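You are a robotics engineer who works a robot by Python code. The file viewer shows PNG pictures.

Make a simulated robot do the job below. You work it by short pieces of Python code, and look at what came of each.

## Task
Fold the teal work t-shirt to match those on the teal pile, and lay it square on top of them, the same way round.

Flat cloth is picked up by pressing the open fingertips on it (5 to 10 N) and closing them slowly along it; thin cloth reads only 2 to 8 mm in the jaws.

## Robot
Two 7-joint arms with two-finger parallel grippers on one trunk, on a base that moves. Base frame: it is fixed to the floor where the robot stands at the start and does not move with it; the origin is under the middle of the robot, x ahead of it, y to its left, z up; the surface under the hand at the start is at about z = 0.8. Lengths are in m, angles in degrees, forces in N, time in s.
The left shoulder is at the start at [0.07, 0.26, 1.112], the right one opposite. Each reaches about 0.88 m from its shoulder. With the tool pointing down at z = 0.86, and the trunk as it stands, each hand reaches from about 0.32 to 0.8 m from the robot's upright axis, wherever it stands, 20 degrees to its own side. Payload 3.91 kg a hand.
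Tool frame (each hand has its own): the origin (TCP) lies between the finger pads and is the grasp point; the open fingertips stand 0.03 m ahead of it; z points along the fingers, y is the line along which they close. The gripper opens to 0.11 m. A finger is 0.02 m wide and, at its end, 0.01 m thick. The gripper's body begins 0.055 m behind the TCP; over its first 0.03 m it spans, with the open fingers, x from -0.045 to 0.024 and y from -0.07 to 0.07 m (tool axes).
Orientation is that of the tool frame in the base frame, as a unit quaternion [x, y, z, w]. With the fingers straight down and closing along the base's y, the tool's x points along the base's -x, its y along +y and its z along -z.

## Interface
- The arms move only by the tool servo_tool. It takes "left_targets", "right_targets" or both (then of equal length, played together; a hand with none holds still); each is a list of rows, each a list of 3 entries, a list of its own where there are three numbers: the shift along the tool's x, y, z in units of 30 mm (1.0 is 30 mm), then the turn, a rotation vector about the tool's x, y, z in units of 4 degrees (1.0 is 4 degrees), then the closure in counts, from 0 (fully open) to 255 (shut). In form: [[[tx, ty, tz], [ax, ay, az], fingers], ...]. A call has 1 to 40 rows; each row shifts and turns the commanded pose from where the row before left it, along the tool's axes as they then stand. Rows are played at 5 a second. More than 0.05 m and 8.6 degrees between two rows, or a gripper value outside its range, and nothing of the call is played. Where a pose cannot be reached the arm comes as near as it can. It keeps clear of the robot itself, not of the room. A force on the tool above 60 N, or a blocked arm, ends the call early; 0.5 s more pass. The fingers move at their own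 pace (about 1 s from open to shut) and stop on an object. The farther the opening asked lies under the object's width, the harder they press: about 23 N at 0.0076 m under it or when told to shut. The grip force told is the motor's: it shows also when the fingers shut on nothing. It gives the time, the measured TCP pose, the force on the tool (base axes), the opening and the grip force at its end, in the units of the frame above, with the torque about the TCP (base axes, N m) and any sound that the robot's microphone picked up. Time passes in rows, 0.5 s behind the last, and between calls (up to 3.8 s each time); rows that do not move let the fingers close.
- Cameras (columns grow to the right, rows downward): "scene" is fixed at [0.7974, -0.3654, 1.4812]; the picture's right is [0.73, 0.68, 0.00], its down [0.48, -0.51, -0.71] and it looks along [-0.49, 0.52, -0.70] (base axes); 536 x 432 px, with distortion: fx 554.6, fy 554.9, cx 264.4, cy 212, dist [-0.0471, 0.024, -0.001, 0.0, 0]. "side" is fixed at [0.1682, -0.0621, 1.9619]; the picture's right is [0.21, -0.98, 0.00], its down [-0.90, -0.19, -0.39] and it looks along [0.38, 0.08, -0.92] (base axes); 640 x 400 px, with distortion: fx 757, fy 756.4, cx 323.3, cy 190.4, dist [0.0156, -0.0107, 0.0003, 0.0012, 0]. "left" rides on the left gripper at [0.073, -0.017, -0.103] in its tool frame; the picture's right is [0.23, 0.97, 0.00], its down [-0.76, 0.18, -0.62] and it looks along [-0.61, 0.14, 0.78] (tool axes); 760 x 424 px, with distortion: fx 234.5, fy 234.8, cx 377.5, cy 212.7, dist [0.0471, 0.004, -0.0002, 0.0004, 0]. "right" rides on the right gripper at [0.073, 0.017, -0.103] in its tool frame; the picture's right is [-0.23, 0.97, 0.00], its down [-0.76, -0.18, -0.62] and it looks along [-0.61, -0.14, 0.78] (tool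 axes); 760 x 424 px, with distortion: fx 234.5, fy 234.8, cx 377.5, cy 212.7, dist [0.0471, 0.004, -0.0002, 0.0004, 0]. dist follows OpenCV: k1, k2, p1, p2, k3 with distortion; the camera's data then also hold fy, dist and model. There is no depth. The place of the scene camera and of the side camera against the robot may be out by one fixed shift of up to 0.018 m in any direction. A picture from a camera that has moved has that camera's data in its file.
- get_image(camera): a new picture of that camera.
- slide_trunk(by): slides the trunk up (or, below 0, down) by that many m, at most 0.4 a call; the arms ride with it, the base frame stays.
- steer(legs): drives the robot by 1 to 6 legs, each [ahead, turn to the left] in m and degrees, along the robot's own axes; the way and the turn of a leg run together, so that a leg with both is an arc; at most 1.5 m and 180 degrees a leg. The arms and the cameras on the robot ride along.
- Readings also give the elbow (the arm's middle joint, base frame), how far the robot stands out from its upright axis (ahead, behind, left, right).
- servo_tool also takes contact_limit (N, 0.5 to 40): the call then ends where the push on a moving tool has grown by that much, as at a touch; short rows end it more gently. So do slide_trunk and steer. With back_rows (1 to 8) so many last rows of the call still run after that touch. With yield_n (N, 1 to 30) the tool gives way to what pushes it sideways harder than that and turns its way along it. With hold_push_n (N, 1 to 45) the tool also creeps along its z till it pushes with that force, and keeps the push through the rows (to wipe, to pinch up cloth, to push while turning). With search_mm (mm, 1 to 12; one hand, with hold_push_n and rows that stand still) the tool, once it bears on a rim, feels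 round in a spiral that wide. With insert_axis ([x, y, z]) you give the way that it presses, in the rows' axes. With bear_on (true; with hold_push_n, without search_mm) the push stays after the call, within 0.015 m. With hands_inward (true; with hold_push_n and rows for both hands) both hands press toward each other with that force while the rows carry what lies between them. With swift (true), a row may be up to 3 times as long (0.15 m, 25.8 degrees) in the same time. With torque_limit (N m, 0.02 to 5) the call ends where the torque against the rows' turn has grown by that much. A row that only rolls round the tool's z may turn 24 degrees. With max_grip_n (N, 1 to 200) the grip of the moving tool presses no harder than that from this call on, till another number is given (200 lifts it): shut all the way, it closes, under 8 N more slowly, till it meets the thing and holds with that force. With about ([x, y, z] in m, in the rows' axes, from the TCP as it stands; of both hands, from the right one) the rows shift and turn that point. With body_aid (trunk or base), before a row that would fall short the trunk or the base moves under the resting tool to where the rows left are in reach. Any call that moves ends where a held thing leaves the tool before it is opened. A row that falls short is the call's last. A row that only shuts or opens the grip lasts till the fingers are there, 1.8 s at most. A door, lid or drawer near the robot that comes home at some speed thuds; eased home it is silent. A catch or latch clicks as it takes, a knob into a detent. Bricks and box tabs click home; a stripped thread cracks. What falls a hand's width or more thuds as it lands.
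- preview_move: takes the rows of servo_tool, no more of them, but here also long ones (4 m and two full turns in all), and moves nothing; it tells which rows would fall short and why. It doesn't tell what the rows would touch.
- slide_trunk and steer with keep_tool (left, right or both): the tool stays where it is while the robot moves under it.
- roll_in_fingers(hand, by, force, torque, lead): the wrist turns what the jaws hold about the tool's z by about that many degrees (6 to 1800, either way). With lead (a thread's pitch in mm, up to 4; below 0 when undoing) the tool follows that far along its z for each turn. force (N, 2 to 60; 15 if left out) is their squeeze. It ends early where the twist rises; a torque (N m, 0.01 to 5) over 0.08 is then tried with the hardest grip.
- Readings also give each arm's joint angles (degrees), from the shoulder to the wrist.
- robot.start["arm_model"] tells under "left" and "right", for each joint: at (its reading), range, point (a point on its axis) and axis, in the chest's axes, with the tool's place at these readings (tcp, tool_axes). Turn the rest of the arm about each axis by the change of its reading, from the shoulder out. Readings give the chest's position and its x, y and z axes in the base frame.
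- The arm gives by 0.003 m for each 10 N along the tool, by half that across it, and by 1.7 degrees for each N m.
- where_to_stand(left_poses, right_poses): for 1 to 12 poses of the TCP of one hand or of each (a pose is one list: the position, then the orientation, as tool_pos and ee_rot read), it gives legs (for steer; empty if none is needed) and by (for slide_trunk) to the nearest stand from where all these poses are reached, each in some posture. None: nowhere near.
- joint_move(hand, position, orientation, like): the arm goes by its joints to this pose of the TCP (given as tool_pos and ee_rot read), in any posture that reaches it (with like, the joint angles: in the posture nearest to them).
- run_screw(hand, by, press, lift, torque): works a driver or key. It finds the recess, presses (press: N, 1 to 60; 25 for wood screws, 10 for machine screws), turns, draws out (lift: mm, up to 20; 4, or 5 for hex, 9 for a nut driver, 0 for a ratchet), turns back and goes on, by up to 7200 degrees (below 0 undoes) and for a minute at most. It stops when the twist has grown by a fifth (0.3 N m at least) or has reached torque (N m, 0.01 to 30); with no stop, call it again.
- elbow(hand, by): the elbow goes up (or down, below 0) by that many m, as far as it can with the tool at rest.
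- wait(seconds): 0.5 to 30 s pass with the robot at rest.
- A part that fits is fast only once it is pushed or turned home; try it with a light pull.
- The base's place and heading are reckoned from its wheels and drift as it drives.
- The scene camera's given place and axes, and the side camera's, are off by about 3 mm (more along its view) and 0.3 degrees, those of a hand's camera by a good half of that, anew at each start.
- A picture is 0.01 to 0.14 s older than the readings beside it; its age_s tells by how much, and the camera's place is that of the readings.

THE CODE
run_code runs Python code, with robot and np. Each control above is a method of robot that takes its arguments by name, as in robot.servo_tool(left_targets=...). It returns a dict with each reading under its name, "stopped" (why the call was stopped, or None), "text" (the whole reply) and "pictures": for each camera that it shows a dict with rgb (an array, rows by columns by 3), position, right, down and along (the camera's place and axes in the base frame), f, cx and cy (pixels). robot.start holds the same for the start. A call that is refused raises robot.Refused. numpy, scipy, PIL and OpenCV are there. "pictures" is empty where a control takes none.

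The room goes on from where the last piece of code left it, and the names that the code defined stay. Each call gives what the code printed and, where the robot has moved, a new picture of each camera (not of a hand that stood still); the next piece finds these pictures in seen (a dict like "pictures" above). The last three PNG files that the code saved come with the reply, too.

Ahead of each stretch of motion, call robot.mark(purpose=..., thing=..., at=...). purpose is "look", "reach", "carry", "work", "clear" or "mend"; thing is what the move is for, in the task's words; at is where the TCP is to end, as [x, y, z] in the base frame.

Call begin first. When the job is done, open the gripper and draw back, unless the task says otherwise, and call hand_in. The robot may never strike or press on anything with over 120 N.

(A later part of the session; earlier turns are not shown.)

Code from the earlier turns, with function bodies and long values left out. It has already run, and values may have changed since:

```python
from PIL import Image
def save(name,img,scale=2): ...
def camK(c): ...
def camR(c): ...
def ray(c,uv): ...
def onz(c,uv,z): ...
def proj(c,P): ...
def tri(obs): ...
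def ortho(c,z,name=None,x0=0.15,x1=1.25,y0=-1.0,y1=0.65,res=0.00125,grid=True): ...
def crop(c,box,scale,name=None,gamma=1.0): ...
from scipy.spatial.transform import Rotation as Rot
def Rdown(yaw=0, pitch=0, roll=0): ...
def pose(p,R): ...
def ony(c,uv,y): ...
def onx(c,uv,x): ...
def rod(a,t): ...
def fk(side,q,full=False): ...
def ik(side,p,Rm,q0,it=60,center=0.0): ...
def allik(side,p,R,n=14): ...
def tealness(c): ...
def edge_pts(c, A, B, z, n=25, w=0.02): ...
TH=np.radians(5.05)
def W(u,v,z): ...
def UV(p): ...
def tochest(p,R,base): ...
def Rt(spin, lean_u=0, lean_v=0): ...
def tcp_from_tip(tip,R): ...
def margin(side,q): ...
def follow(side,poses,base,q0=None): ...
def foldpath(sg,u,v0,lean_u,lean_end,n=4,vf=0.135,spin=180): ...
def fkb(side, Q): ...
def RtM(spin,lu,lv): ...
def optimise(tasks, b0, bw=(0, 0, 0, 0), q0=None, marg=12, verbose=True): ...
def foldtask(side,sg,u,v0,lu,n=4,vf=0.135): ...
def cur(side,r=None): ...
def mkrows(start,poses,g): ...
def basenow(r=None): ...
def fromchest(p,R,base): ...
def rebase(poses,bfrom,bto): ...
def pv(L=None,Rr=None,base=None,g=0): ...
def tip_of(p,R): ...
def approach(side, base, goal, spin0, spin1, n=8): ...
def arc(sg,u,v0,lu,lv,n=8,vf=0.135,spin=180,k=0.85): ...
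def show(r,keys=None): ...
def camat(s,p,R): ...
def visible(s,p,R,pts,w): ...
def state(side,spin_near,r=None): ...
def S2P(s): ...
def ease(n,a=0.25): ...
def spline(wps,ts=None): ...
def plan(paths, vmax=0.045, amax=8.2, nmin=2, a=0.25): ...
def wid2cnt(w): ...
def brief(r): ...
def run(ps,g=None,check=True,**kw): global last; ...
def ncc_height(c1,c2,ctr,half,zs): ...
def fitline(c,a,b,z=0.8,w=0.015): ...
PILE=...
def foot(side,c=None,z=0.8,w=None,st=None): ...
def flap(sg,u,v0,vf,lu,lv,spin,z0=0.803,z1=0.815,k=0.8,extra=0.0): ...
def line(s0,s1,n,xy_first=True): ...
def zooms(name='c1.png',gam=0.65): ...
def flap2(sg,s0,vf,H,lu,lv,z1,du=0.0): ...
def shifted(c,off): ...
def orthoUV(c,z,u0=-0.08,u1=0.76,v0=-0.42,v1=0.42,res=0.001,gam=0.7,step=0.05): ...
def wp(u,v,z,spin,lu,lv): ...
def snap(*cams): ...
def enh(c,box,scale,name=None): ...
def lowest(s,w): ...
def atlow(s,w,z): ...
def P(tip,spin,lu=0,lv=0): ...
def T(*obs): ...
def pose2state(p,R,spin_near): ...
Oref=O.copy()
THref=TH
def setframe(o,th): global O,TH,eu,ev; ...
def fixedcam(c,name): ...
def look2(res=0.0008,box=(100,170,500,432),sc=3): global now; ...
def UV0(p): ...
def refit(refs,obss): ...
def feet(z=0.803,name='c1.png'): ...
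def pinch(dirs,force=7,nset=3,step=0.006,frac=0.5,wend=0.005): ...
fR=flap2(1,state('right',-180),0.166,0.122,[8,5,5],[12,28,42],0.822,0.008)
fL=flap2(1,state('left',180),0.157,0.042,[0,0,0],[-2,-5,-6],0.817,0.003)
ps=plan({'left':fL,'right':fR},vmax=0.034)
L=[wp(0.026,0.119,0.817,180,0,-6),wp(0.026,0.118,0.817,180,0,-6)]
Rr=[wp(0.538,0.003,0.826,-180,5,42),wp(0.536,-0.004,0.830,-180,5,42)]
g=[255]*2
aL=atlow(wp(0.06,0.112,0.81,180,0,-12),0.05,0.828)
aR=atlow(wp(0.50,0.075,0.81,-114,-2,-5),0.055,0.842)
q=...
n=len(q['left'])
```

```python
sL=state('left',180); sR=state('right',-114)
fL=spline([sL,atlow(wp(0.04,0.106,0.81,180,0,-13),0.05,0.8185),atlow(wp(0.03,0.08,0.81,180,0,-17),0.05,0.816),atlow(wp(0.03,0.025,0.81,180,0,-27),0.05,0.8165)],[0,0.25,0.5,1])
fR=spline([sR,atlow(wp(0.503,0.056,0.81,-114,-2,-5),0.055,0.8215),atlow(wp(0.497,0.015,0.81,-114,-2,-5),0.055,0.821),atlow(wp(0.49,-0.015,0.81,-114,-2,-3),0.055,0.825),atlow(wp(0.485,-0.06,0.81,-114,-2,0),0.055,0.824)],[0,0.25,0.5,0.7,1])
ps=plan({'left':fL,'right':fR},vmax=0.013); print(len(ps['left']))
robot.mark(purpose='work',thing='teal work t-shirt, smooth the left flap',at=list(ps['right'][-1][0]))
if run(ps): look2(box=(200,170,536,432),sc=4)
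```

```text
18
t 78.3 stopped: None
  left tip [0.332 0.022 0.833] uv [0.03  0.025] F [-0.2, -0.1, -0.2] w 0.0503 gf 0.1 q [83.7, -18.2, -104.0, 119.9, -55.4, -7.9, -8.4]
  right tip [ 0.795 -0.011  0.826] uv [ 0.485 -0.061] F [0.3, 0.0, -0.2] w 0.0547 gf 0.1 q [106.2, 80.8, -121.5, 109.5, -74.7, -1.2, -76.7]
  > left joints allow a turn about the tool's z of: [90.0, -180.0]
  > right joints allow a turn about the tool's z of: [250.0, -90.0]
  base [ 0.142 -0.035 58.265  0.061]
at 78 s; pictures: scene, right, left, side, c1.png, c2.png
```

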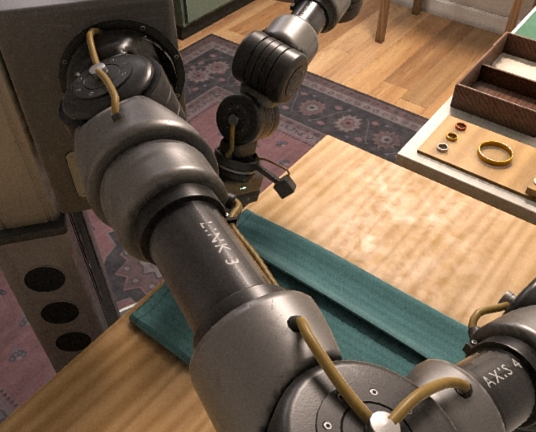

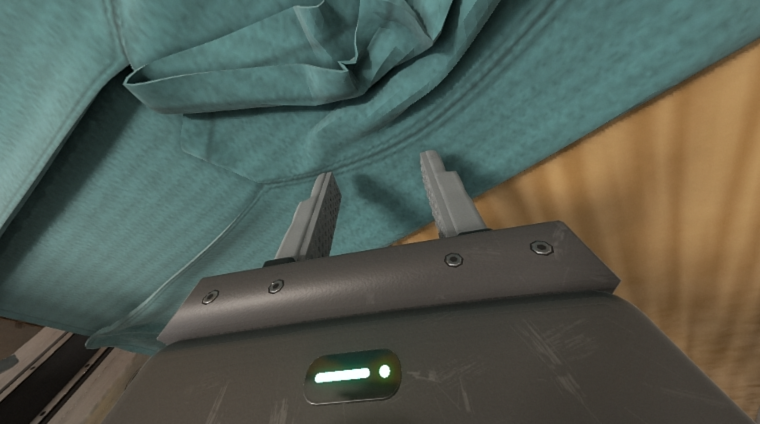

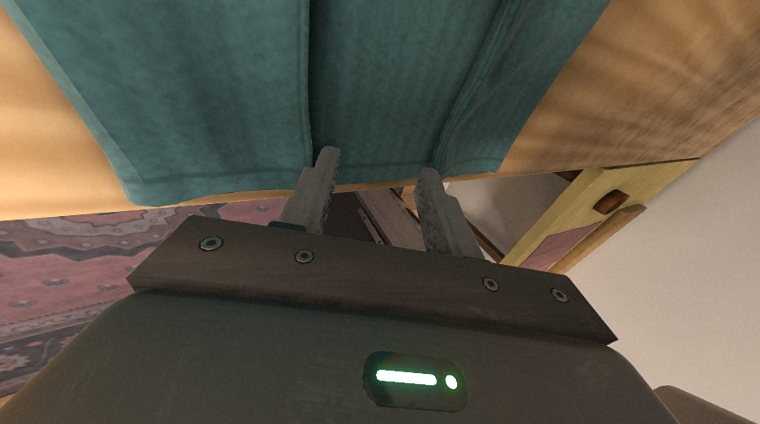

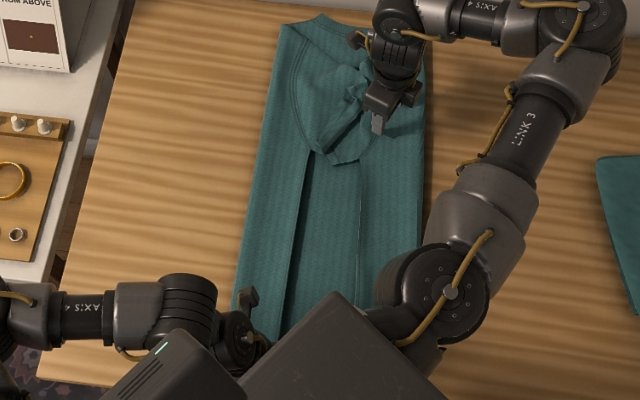

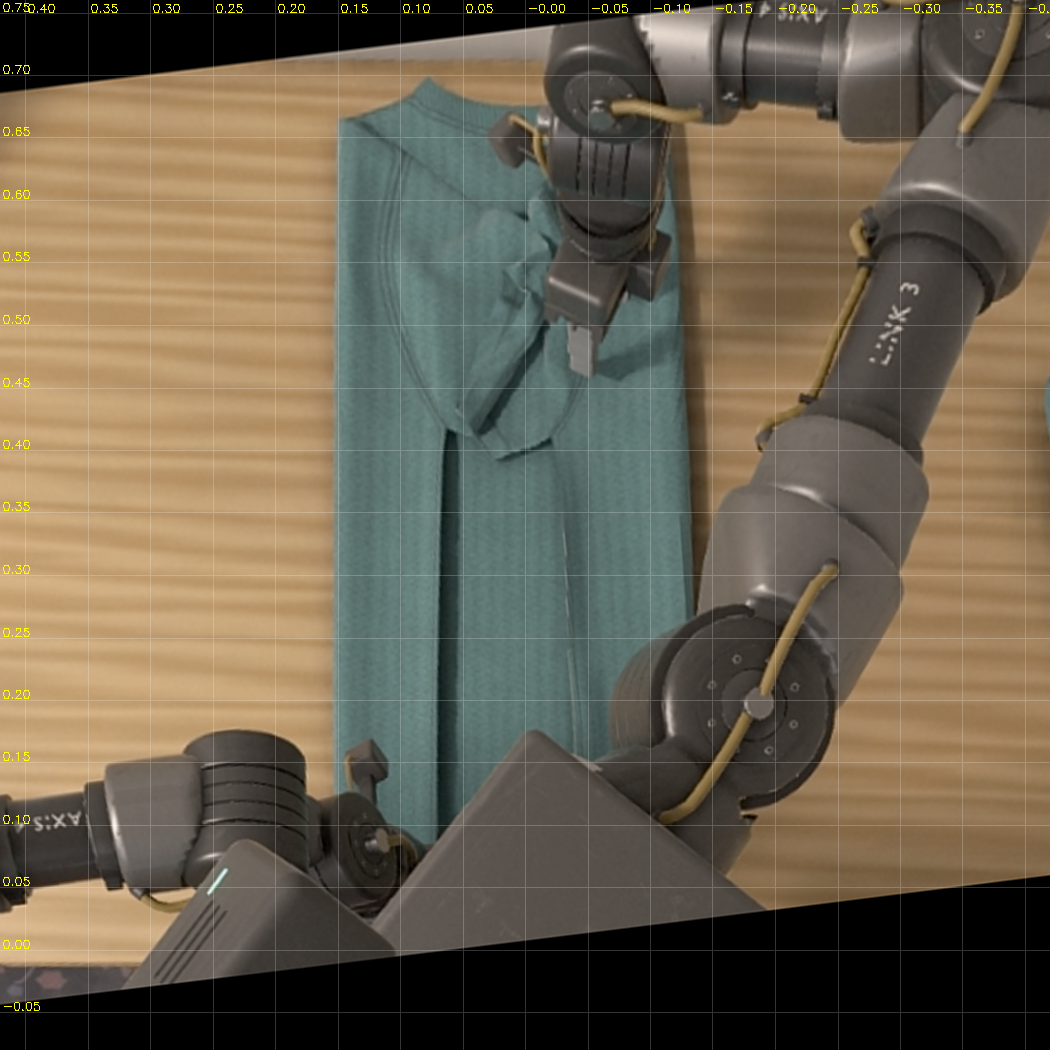

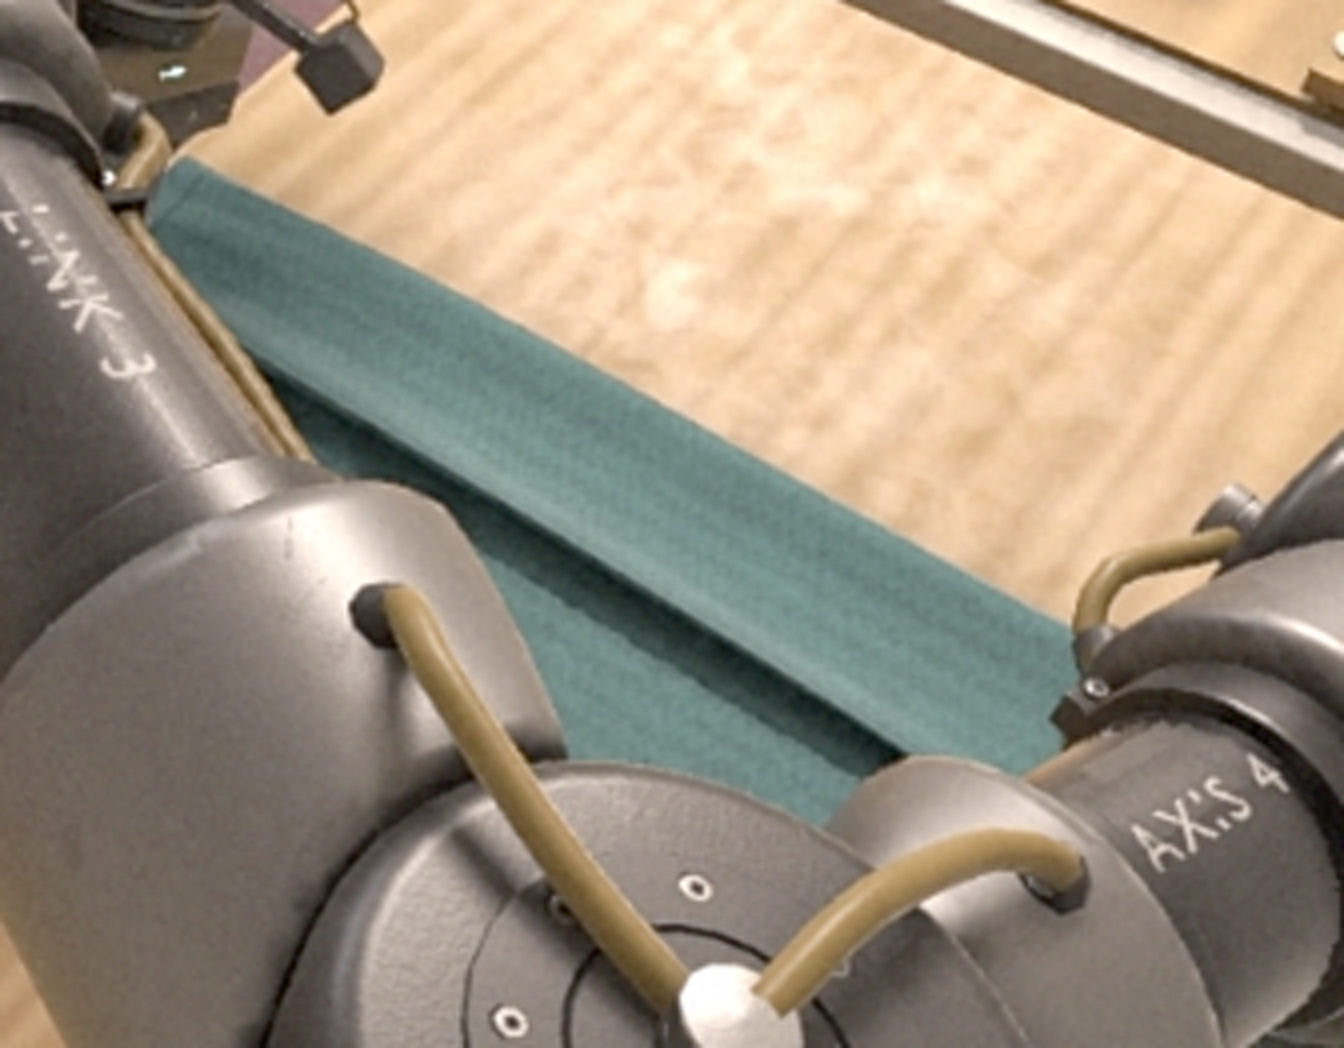

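```python
P9=dict(seen)
enh(seen['right'],(80,0,520,220),3,'c1.png')
enh(seen['side'],(280,40,400,180),8,'c2.png')
cs=fixedcam(seen['side'],'side')
ims=[]
for z in (0.808,0.818,0.828):
    a=orthoUV(seen['right'],z,0.36,0.62,-0.08,0.12,0.0005,0.6); ims.append(a)
Image.fromarray(np.hstack(ims+[orthoUV(cs,0.818,0.36,0.62,-0.08,0.12,0.0005,0.6)])).save('c3.png')
```

```text
at 78 s; pictures: c1.png, c2.png, c3.png
```

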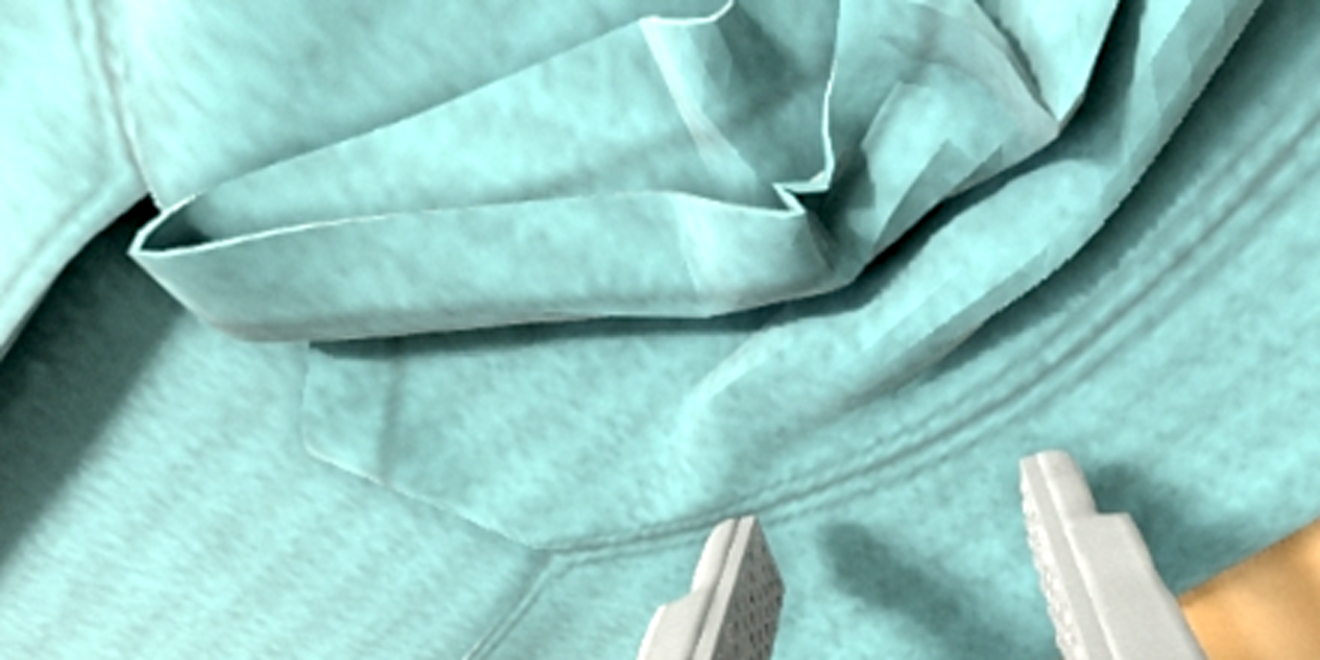

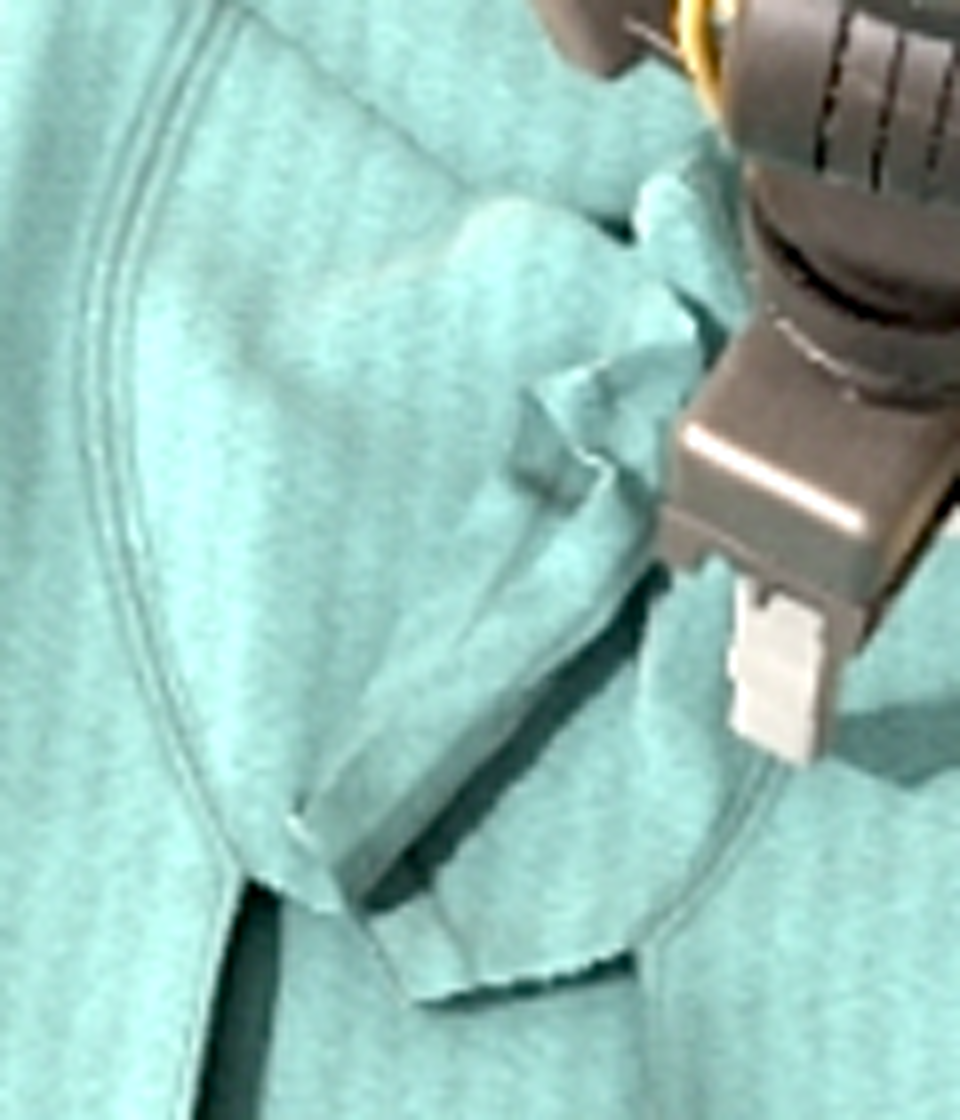

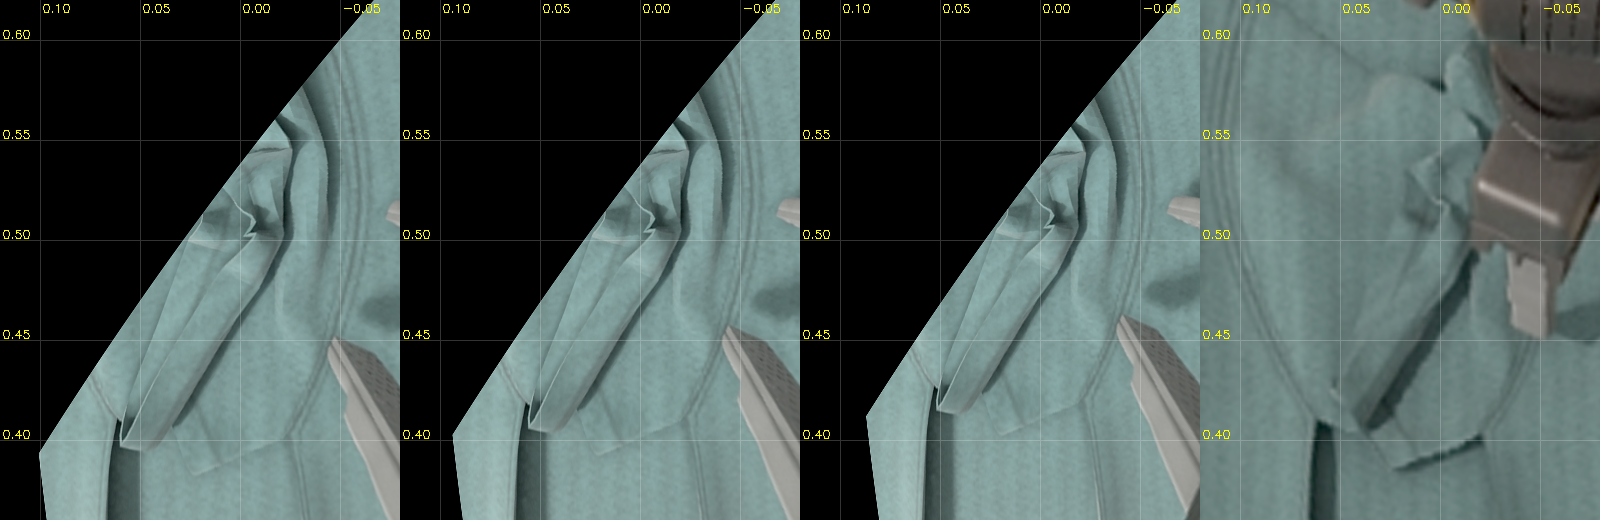

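```python
sL=state('left',180); sR=state('right',-114)
fL=spline([sL,wp(0.035,0.07,0.87,183,0,-20),wp(0.06,0.22,0.92,205,0,-2)])
a=atlow(wp(0.497,0.062,0.81,-117,-2,-5),0.055,0.8145)
f1=spline([sR,wp(0.488,-0.045,0.848,-115,-2,-2),wp(0.496,0.05,0.848,-117,-2,-5),a])
f2=spline([a,atlow(wp(0.487,0.018,0.81,-117,-2,-5),0.055,0.814)])
pr=plan({'right':f1},vmax=0.03)['right']+plan({'right':f2},vmax=0.011)['right']; n=len(pr); print(n)
robot.mark(purpose='mend',thing='teal work t-shirt, left sleeve hem',at=list(pr[-1][0]))
if run({'left':[S2P(fL(t)) for t in ease(n)],'right':pr}):
    now=snap('side','right'); enh(now['side'],(240,10,440,190),5,'c1.png')
```

```text
14
t 81.5 stopped: None
  left tip [0.339 0.22  0.92 ] uv [0.059 0.221] F [0.0, 0.1, -0.2] w 0.0503 gf 0.0 q [107.9, -7.7, -99.4, 121.6, -68.3, 9.2, 13.0]
  right tip [0.788 0.068 0.815] uv [0.488 0.019] F [0.1, 0.4, 0.1] w 0.0547 gf 0.0 q [101.5, 63.5, -122.3, 101.6, -72.6, 2.6, -64.8]
  > left joints allow a turn about the tool's z of: [180.0, -160.0]
  > right joints allow a turn about the tool's z of: [240.0, -110.0]
  base [ 0.142 -0.034 58.265  0.06 ]
at 82 s; pictures: scene, right, left, side, c1.png
```

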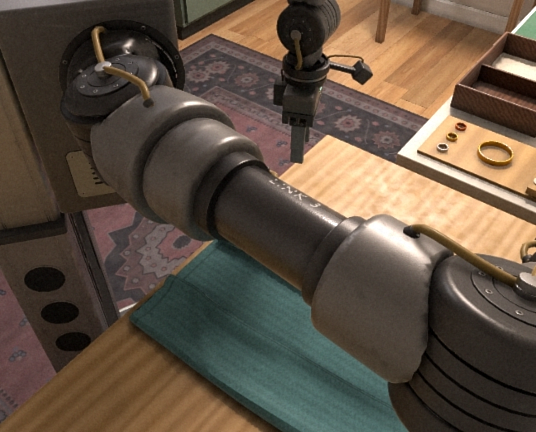

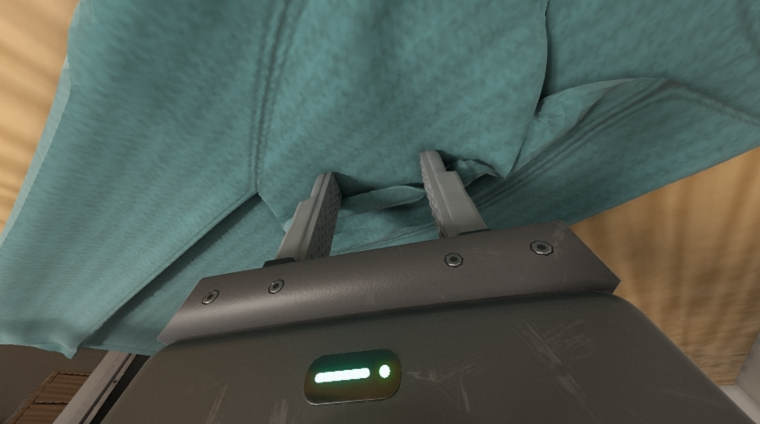

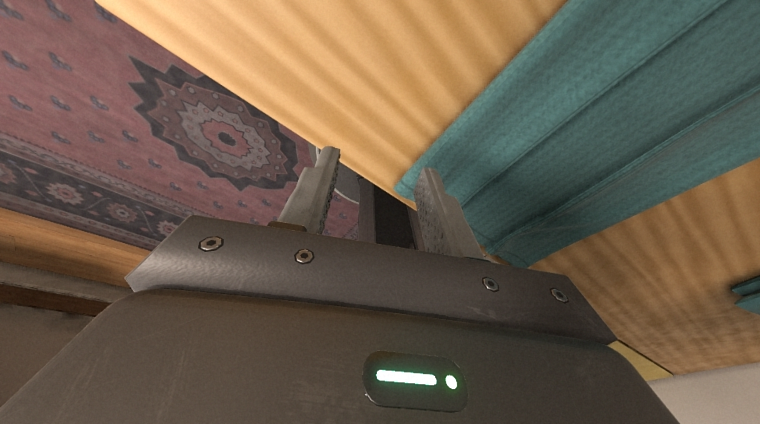

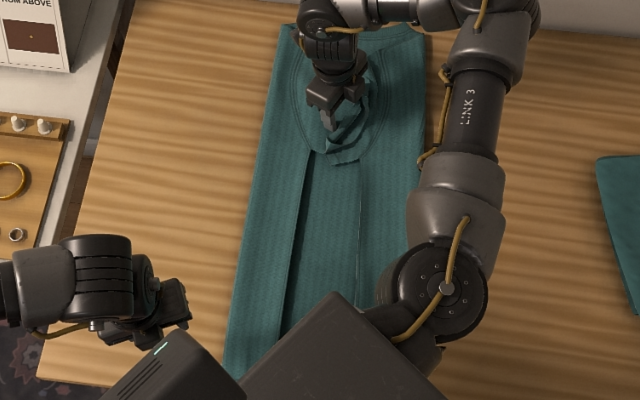

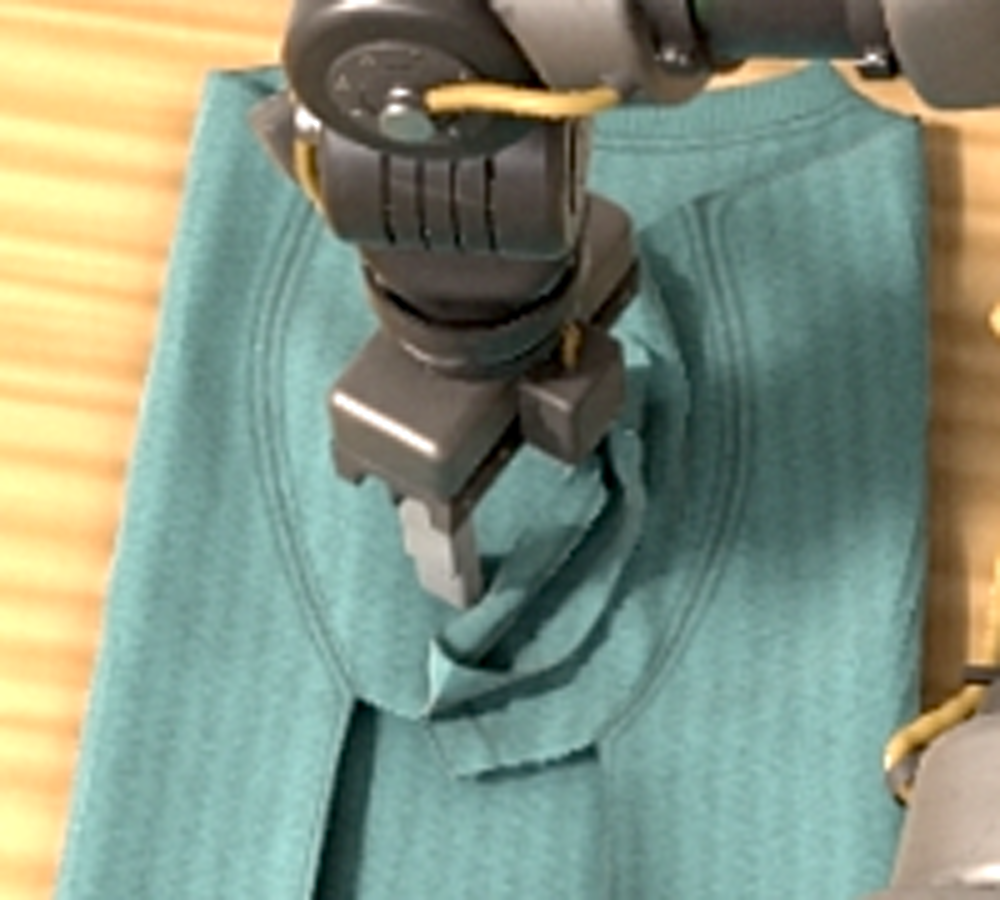

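```python
sR=state('right',-117)
f2=spline([sR,atlow(wp(0.479,-0.015,0.81,-117,-2,-4),0.055,0.8165),atlow(wp(0.472,-0.065,0.81,-117,-2,0),0.055,0.818)])
pr=plan({'right':f2},vmax=0.012)['right']
if run({'right':pr}):
    now=snap('side','right'); enh(now['side'],(240,10,440,190),5,'c1.png')
```

```text
t 84.3 stopped: None
  left tip [0.339 0.22  0.92 ] uv [0.059 0.221] F [0.2, -0.1, -0.4] w 0.0503 gf 0.0 q [107.9, -7.7, -99.4, 121.5, -68.3, 9.2, 12.9]
  right tip [ 0.782 -0.017  0.819] uv [ 0.471 -0.065] F [0.4, 0.5, -0.4] w 0.0547 gf 0.1 q [104.8, 81.4, -121.2, 111.7, -74.5, -1.9, -72.2]
  > right joints allow a turn about the tool's z of: [240.0, -100.0]
  base [ 0.142 -0.034 58.265  0.06 ]
at 84 s; pictures: scene, right, side, c1.png
```

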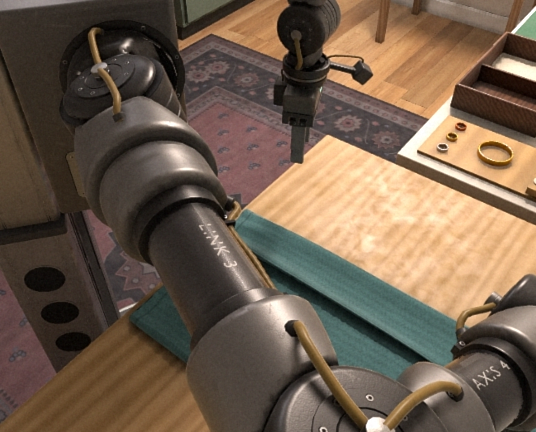

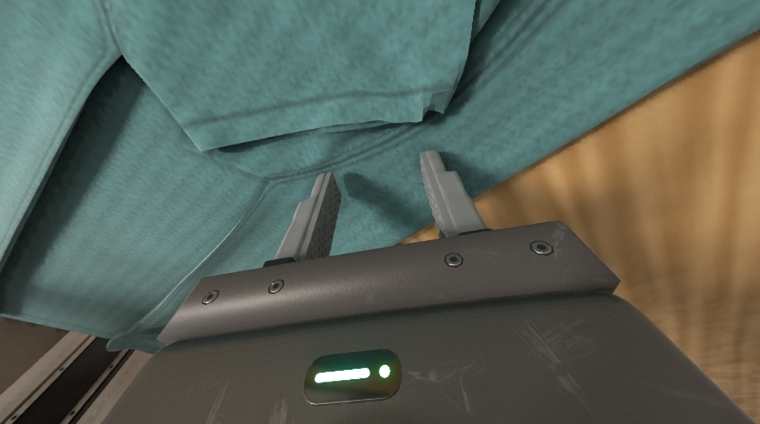

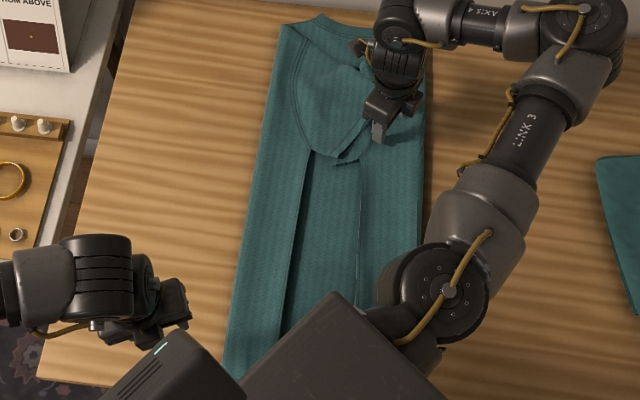

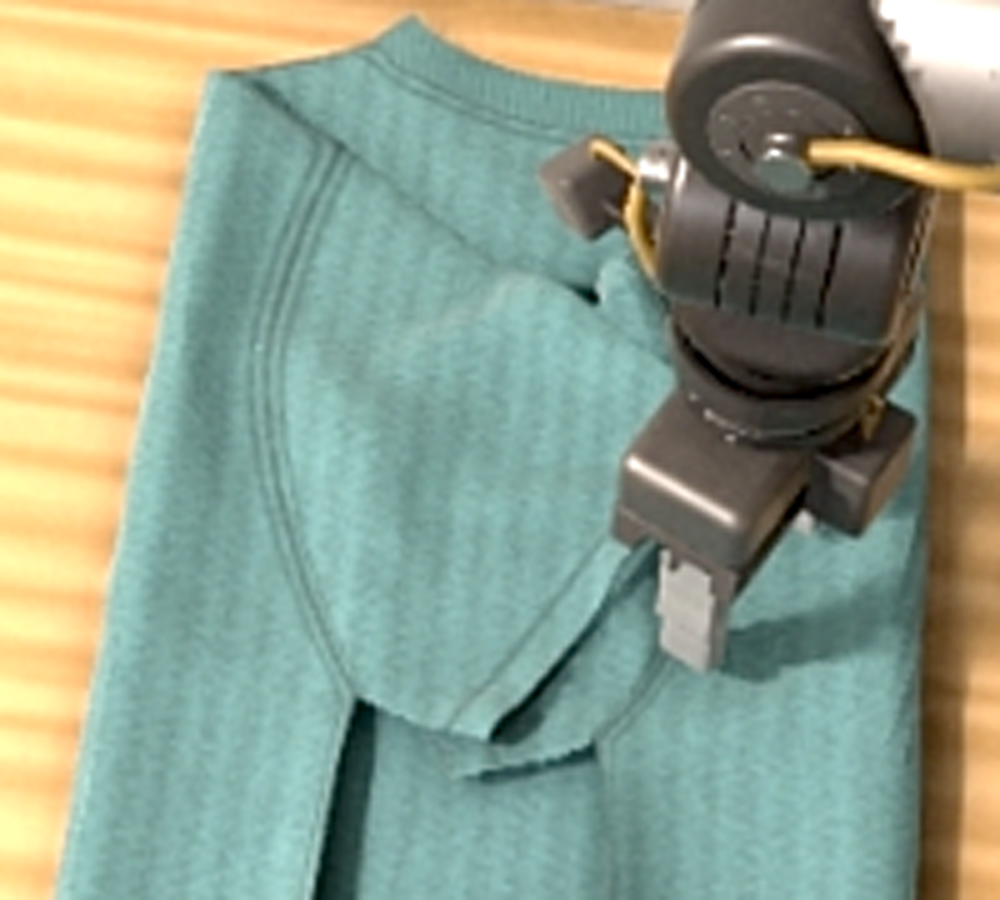

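```python
def base_uv(u,v,h,dz): p=W(u,v,0); return (p[0],p[1],h+np.degrees(TH),dz)
print('base now uv',UV(basenow()[:2]),basenow()[2]-np.degrees(TH))
def hemfold(v,spin,s=0.18,top=(0.06,0.31),lus=(0,0,0,0)):
    c=0.3435-s; r=0.28
    pts=[wp(0.06,v,0.807,spin,0,0),wp(top[0]-0.0,v,0.807+top[1]*0.5,spin,lus[0]*0.5,0),wp(top[0],v,0.807+top[1],spin,lus[0],0),wp(c,v,0.807+0.262,spin,lus[1],0)]
    for a in (60,30): pts.append(wp(c+r*np.cos(np.radians(a)),v,0.81+0.25*np.sin(np.radians(a)),spin,lus[2],0))
    pts.append(wp(c+r,v,0.83,spin,lus[3],0)); return pts
def frombase(side,spin_near,b):
    # present pose of the hand as a state, if the base stood at b
    return pose2state(*rebase([cur(side)],basenow(),b)[0],spin_near)
for bu,dz in [(-0.20,0.06),(-0.23,0.06),(-0.26,0.06),(-0.23,0.0)]:
  for lus in [(0,0,0,0),(-10,0,0,-10)]:
    b=base_uv(bu,0.01,0,dz); out={}
    for side,v,spin,sn in (('left',0.11,270,150),('right',-0.09,-270,-170)):
        s0=frombase(side,sn,b); mid=wp(0.12,v*1.8,0.95,(s0[3]+spin)/2,0,0); pre=wp(0.043,v,0.83,spin,0,0); pre2=wp(0.043,v,0.805,spin,0,0)
        s1=s0.copy(); s1[2]+=0.04; s1[4:]=[15,15] if side=='right' else s1[4:]
        f=spline([s0,mid,pre]); f2=spline(hemfold(v,spin,lus=lus))
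        out[side]=[S2P(f(t)) for t in np.linspace(0,1,7)[1:]]+[S2P(pre2)]+[S2P(f2(t)) for t in np.linspace(0,1,16)]
    print(bu,dz,lus,pv(out['left'],out['right'],b)[:420],'\n')
```

```text
base now uv [-0.166 -0.009] 51.669649795401156
-0.2 0.06 (0, 0, 0, 0) left hand would fall short: row 3, 4, 5, 6, 7, 8, 9, 10, 11, 12, 13, 14 (row 3: joint 3, 4 at its end (1 is at the shoulder); short by 0.033 m and 20.0 degrees; another posture of the arm reaches the last pose; with body_aid the robot looks for a place from which the rows are in reach)
right hand would fall short: row 2, 3, 4, 5, 6, 7, 8, 9, 10, 11, 12, 13, 14, 15 (row 2: joint 3, 4 at its end (1 is at the shoulder); 

-0.2 0.06 (-10, 0, 0, -10) left hand would fall short: row 3, 4, 5, 6, 7, 8, 9, 10, 11, 12 (row 3: joint 3, 4 at its end (1 is at the shoulder); short by 0.033 m and 20.0 degrees; another posture of the arm reaches the last pose; with body_aid the robot looks for a place from which the rows are in reach)
right hand would fall short: row 2, 3, 4, 5, 6, 7, 8, 9, 10, 11, 12, 13 (row 2: joint 3, 4 at its end (1 is at the shoulder); short by 0.041  

-0.23 0.06 (0, 0, 0, 0) left hand would fall short: row 5, 6, 10, 11, 12, 13, 14, 15 (row 5: joint 3, 4 at its end (1 is at the shoulder); short by 0.046 m and 16.0 degrees; another posture of the arm reaches the last pose; with body_aid the robot looks for a place from which the rows are in reach)
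right hand would fall short: row 10, 11, 12, 13, 14, 15 (row 10: the arm would meet the robot's body; short by 0.041 m and 0.0 degrees; another  

-0.23 0.06 (-10, 0, 0, -10) left hand would fall short: row 5, 6, 23 (row 5: joint 3, 4 at its end (1 is at the shoulder); short by 0.046 m and 16.0 degrees; another posture of the arm reaches the last pose; with body_aid the robot looks for a place from which the rows are in reach)
right hand would fall short: row 23 (row 23: joint 3 at its end (1 is at the shoulder); short by 0.033 m and 3.0 degrees; another posture of the arm reaches the las 

-0.26 0.06 (0, 0, 0, 0) left hand would fall short: row 23 (row 23: joint 3 at its end (1 is at the shoulder); short by 0.037 m and 0.0 degrees; another posture of the arm reaches the last pose; with body_aid the robot looks for a place from which the rows are in reach)
right hand would fall short: row 23 (row 23: joint 3 at its end (1 is at the shoulder); short by 0.02 m and 0.0 degrees; another posture of the arm reaches the last pose; wi 

-0.26 0.06 (-10, 0, 0, -10) left hand would fall short: row 22, 23 (row 22: joint 3 at its end (1 is at the shoulder); short by 0.016 m and 1.0 degrees; the last pose is in reach with the trunk moved by -0.1 m; with body_aid the robot looks for a place from which the rows are in reach)
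right hand would fall short: row 22, 23 (row 22: joint 3 at its end (1 is at the shoulder); short by 0.01 m and 1.0 degrees; the last pose is in reach with the t 

-0.23 0.0 (0, 0, 0, 0) left hand would fall short: row 5, 6, 7, 8, 9, 10 (row 5: joint 4 at its end (1 is at the shoulder); short by 0.051 m and 18.0 degrees; another posture of the arm reaches the last pose; with body_aid the robot looks for a place from which the rows are in reach)
right hand would fall short: row 6, 7, 8, 9, 10, 11, 12, 13 (row 6: joint 3, 4 at its end (1 is at the shoulder); short by 0.083 m and 22.0 degrees; another p 

-0.23 0.0 (-10, 0, 0, -10) left hand would fall short: row 5, 6, 7, 8, 23 (row 5: joint 4 at its end (1 is at the shoulder); short by 0.051 m and 18.0 degrees; another posture of the arm reaches the last pose; with body_aid the robot looks for a place from which the rows are in reach)
right hand would fall short: row 6, 7, 8, 9, 10, 23 (row 6: joint 3, 4 at its end (1 is at the shoulder); short by 0.083 m and 22.0 degrees; another posture of t
at 84 s; pictures: scene, side
```

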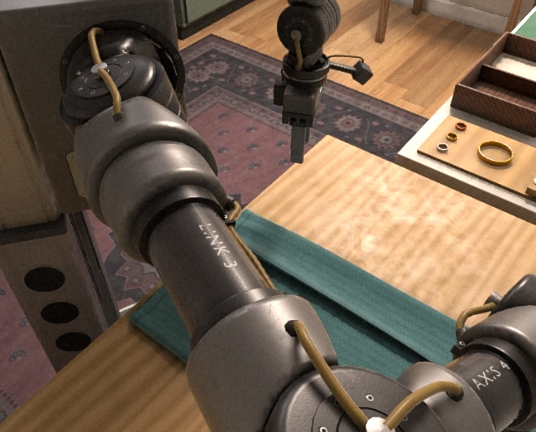

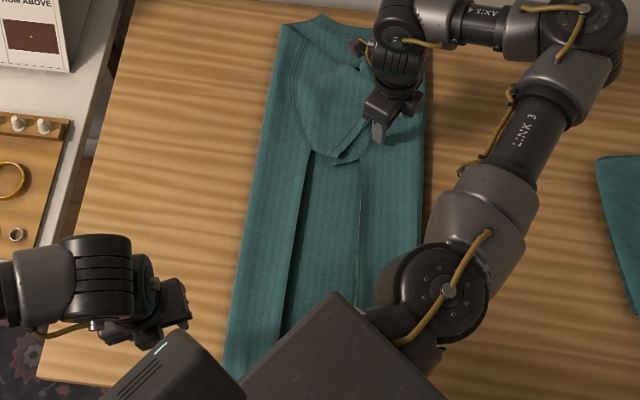

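```python
for bu,dz in [(-0.24,0.06),(-0.25,0.06),(-0.26,0.06)]:
  for s_,lus in [(0.21,(-20,-10,-5,0)),(0.21,(-20,-10,-10,-10)),(0.23,(-25,-10,-10,-10))]:
    b=base_uv(bu,0.01,0,dz); out={}
    for side,v,spin,sn in (('left',0.11,270,150),('right',-0.09,-270,-170)):
        s0=frombase(side,sn,b); mid=wp(0.15,v*1.5,0.93,(s0[3]+spin)/2,0,0); pre=wp(0.043,v,0.83,spin,0,0); pre2=wp(0.043,v,0.805,spin,0,0)
        f=spline([s0,mid,pre]); f2=spline(hemfold(v,spin,s=s_,top=(0.03,0.31),lus=lus))
        out[side]=[S2P(f(t)) for t in np.linspace(0,1,7)[1:]]+[S2P(pre2)]+[S2P(f2(t)) for t in np.linspace(0,1,16)]
    t=pv(out['left'],out['right'],b); print(bu,s_,lus,[l[:130] for l in t.strip().split('\n')])
def UVref(p): d=np.array(p)-Oref; return np.array([d@[np.cos(THref),np.sin(THref)],d@[-np.sin(THref),np.cos(THref)]])
PUV={k:UVref(v) for k,v in PILE.items()}; print(PUV)
def edgepose(u,v,z,ang,theta,flip=180):
    # closing axis in the vertical plane along direction ang (deg, uv frame); fingers lean by theta toward ang
    R=Rot.from_euler('z',TH+np.radians(ang+90))*Rot.from_euler('x',-theta,degrees=True)*Rot.from_euler('z',flip,degrees=True)*Rot.from_quat([0,1,0,0])
    return (tcp_from_tip(W(u,v,z),R),R)
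PF=(PUV['FL']+PUV['NL'])/2; pd=(PUV['FR']+PUV['NR'])/2-PF; print(PF,np.linalg.norm(pd)); pd/=np.linalg.norm(pd); pnn=np.array([-pd[1],pd[0]]); PANG=np.degrees(np.arctan2(pd[1],pd[0])); print(PANG)
def laytask(side,lat,thetas,sn):
    pts=[(0.37,1.15),(0.25,1.08),(0.12,0.96),(0.02,0.85)]; S_=[]
    for (a,z),th in zip(pts,thetas):
        q=PF+a*pd+lat*pnn; S_.append(pose2state(*edgepose(q[0],q[1],z,PANG,th),sn))
    S_=np.array(S_); n=len(S_)
    return dict(side=side,tips=S_[:,:3],spin=S_[:,3],lu=S_[:,4],lv=S_[:,5],wu=np.full(n,0.5),wv=np.full(n,0.15),ws=np.full(n,0.5))
for bu,bv in [(-0.12,-0.10),(-0.10,-0.15),(-0.07,-0.15),(-0.12,-0.18)]:
    b=base_uv(bu,bv,-50,0.06)
    c_,b_,X=optimise([laytask('left',0.085,(45,35,35,35),180),laytask('right',-0.085,(45,35,35,35),180)],b,bw=(30,30,0,0.3),verbose=False)
    print(bu,bv,'cost',round(c_),'h',round(b_[2]-np.degrees(TH)),'dz',b_[3].round(2)); print(np.hstack(X).round().astype(int))
```

```text
-0.24 0.21 (-20, -10, -5, 0) ['every row is in reach']
-0.24 0.21 (-20, -10, -10, -10) ['left hand would fall short: row 23 (row 23: joint 3 at its end (1 is at the shoulder); short by 0.037 m and 0.0 degrees; another p', 'right hand would fall short: row 23 (row 23: joint 3 at its end (1 is at the shoulder); short by 0.027 m and 0.0 degrees; another ']
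-0.24 0.23 (-25, -10, -10, -10) ['every row is in reach']
-0.25 0.21 (-20, -10, -5, 0) ['every row is in reach']
-0.25 0.21 (-20, -10, -10, -10) ['left hand would fall short: row 22, 23 (row 22: joint 3 at its end (1 is at the shoulder); short by 0.01 m and 0.0 degrees; anothe', 'right hand would fall short: row 23 (row 23: joint 3 at its end (1 is at the shoulder); short by 0.058 m and 0.0 degrees; another ']
-0.25 0.23 (-25, -10, -10, -10) ['every row is in reach']
-0.26 0.21 (-20, -10, -5, 0) ['every row is in reach']
-0.26 0.21 (-20, -10, -10, -10) ['left hand would fall short: row 22, 23 (row 22: joint 3 at its end (1 is at the shoulder); short by 0.035 m and 0.0 degrees; anoth', 'right hand would fall short: row 22, 23 (row 22: joint 3 at its end (1 is at the shoulder); short by 0.027 m and 0.0 degrees; anot']
-0.26 0.23 (-25, -10, -10, -10) ['left hand would fall short: row 23 (row 23: joint 3 at its end (1 is at the shoulder); short by 0.038 m and 0.0 degrees; another p', 'right hand would fall short: row 23 (row 23: joint 3 at its end (1 is at the shoulder); short by 0.027 m and 0.0 degrees; another ']
{'FL': array([ 0.447, -0.417]), 'NL': array([ 0.174, -0.475]), 'NR': array([ 0.251, -0.8  ]), 'FR': array([ 0.522, -0.733])}
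[ 0.311 -0.446] 0.3296683939961487
-76.75245086456329
-0.12 -0.1 cost 13 h -50 dz 0.1
[[ 102   -5 -135   27   -7   16   49  189   10  -65  107  -11 -114   27  -69  -16 -117  189   11  -53]
 [ 111    4 -124   52  -40   18   37  191    8  -36  115   -8 -123   59  -72    5  -87  191    8  -35]
 [ 103   24 -115   91  -44  -11   39  191    8  -34  110  -11 -122   84  -72   -5  -59  191    8  -30]
 [  90   35 -116  107  -37  -29   34  191    8  -33   95  -11 -116   89  -72  -13  -51  191    9  -19]]
-0.1 -0.15 cost 8 h -46 dz 0.08
[[ 101   -5  -87   27  -43    3    5  189    9  -57  123   -6 -135   54  -69    8  -91  189    9  -45]
 [ 100    7  -80   55  -70   -9   15  191    8  -36  126   -4 -127   80  -71    9  -71  191    8  -34]
 [  85   27  -78   98  -72  -24   33  191    8  -34  118  -11 -123   99  -72   -1  -43  191    8  -31]
 [  70   38  -79  115  -65  -37   31  191    8  -33  102  -11 -117  103  -72   -9  -35  191    8  -17]]
-0.07 -0.15 cost 5 h -45 dz 0.07
[[ 110  -11 -122   29  -33   24   36  189    9  -51  128   -1 -135   66  -68    7  -87  189    9  -45]
 [ 115    4 -113   66  -50   11   39  191    8  -35  130    0 -128   89  -70    8  -67  191    8  -35]
 [ 106   22 -109  104  -51  -15   48  191    8  -34  122  -11 -124  108  -72   -1  -36  191    8  -34]
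 [  93   32 -113  120  -47  -34   46  191    8  -33  105  -11 -118  112  -72  -10  -26  191    8  -19]]
-0.12 -0.18 cost 7 h -41 dz 0.07
[[ 108  -11 -125   27  -23   26   38  189    9  -55  126   -3 -135   62  -72    7  -85  189    9  -45]
 [ 112    3 -111   59  -49   14   30  191    8  -35  128   -3 -128   85  -72   10  -65  191    8  -34]
 [ 103   24 -107   98  -49  -11   37  191    8  -34  120  -11 -124  101  -72    3  -37  191    8  -31]
 [  91   35 -111  114  -42  -28   32  191    8  -33  103  -11 -117  104  -72   -7  -29  191    8  -17]]
at 84 s; pictures: scene, side
```

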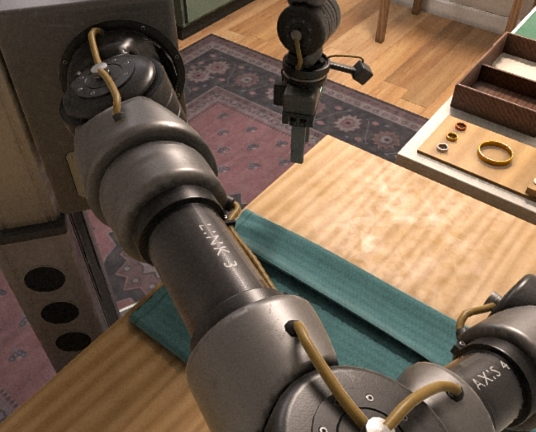

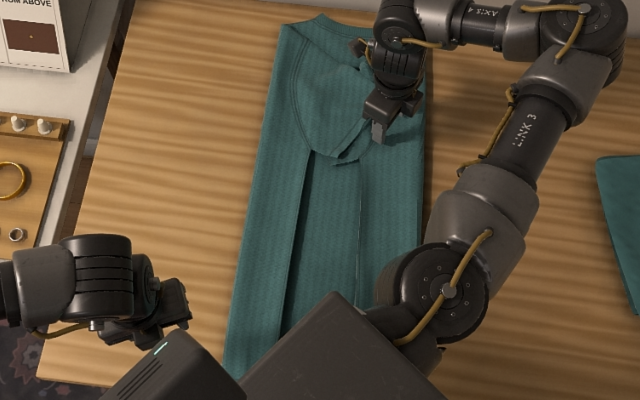

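```python
b=basenow(); b3=base_uv(-0.24,-0.009,0,b[3])
tL=pose2state(*rebase([S2P(wp(0.11,0.13,0.95,235,0,0))],b3,b)[0],290)
tR=pose2state(*rebase([S2P(wp(0.13,-0.15,0.95,-245,0,0))],b3,b)[0],-190)
sL=state('left',205); sR=state('right',-117); print(tL,tR)
fR=spline([sR,wp(0.45,-0.03,0.875,-127,0,12),wp(0.33,0.1,0.935,-160,0,8),tR])
fL=spline([sL,tL])
ps=plan({'left':fL,'right':fR}); print(len(ps['left']),min(np.linalg.norm(a[0]-c[0]) for a,c in zip(ps['left'],ps['right'])))
robot.mark(purpose='reach',thing='teal work t-shirt, hem',at=list(W(0.043,0.11,0.835)))
if run(ps,{'left':wid2cnt(0.043),'right':wid2cnt(0.043)}):
    last=robot.steer(legs=[[0.0,-51],[-0.075,0]]); brief(last)
```

```text
[  0.208   0.336   0.95  286.67   -0.     -0.   ] [   0.456    0.206    0.95  -193.33    -0.      -0.   ]
15 0.280713376952364
t 87.7 stopped: None
  left tip [0.207 0.336 0.951] uv [-0.059  0.352] F [0.4, -0.2, -0.4] w 0.0433 gf 0.1 q [115.3, 18.8, -104.6, 140.2, -68.0, 11.0, 85.6]
  right tip [0.456 0.205 0.952] uv [0.174 0.193] F [0.0, 0.4, 0.1] w 0.0427 gf 0.0 q [117.2, 19.7, -108.4, 136.9, -65.7, 10.8, 90.5]
  > left joints allow a turn about the tool's z of: [260.0, -80.0]
  > right joints allow a turn about the tool's z of: [80.0, -260.0]
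  base [ 0.141 -0.034 58.265  0.06 ]
t 91.8 stopped: None
  left tip [0.404 0.13  0.951] uv [0.114 0.124] F [0.3, -0.2, -0.2] w 0.0433 gf 0.0 q [115.3, 18.8, -104.6, 140.2, -68.0, 11.0, 85.5]
  right tip [ 0.45  -0.148  0.951] uv [ 0.127 -0.157] F [0.6, -0.7, -0.3] w 0.0427 gf 0.1 q [117.2, 19.8, -108.3, 136.9, -65.7, 10.8, 90.3]
  base [ 0.07  -0.041  5.377  0.06 ]
at 92 s; pictures: scene, right, left, side
```

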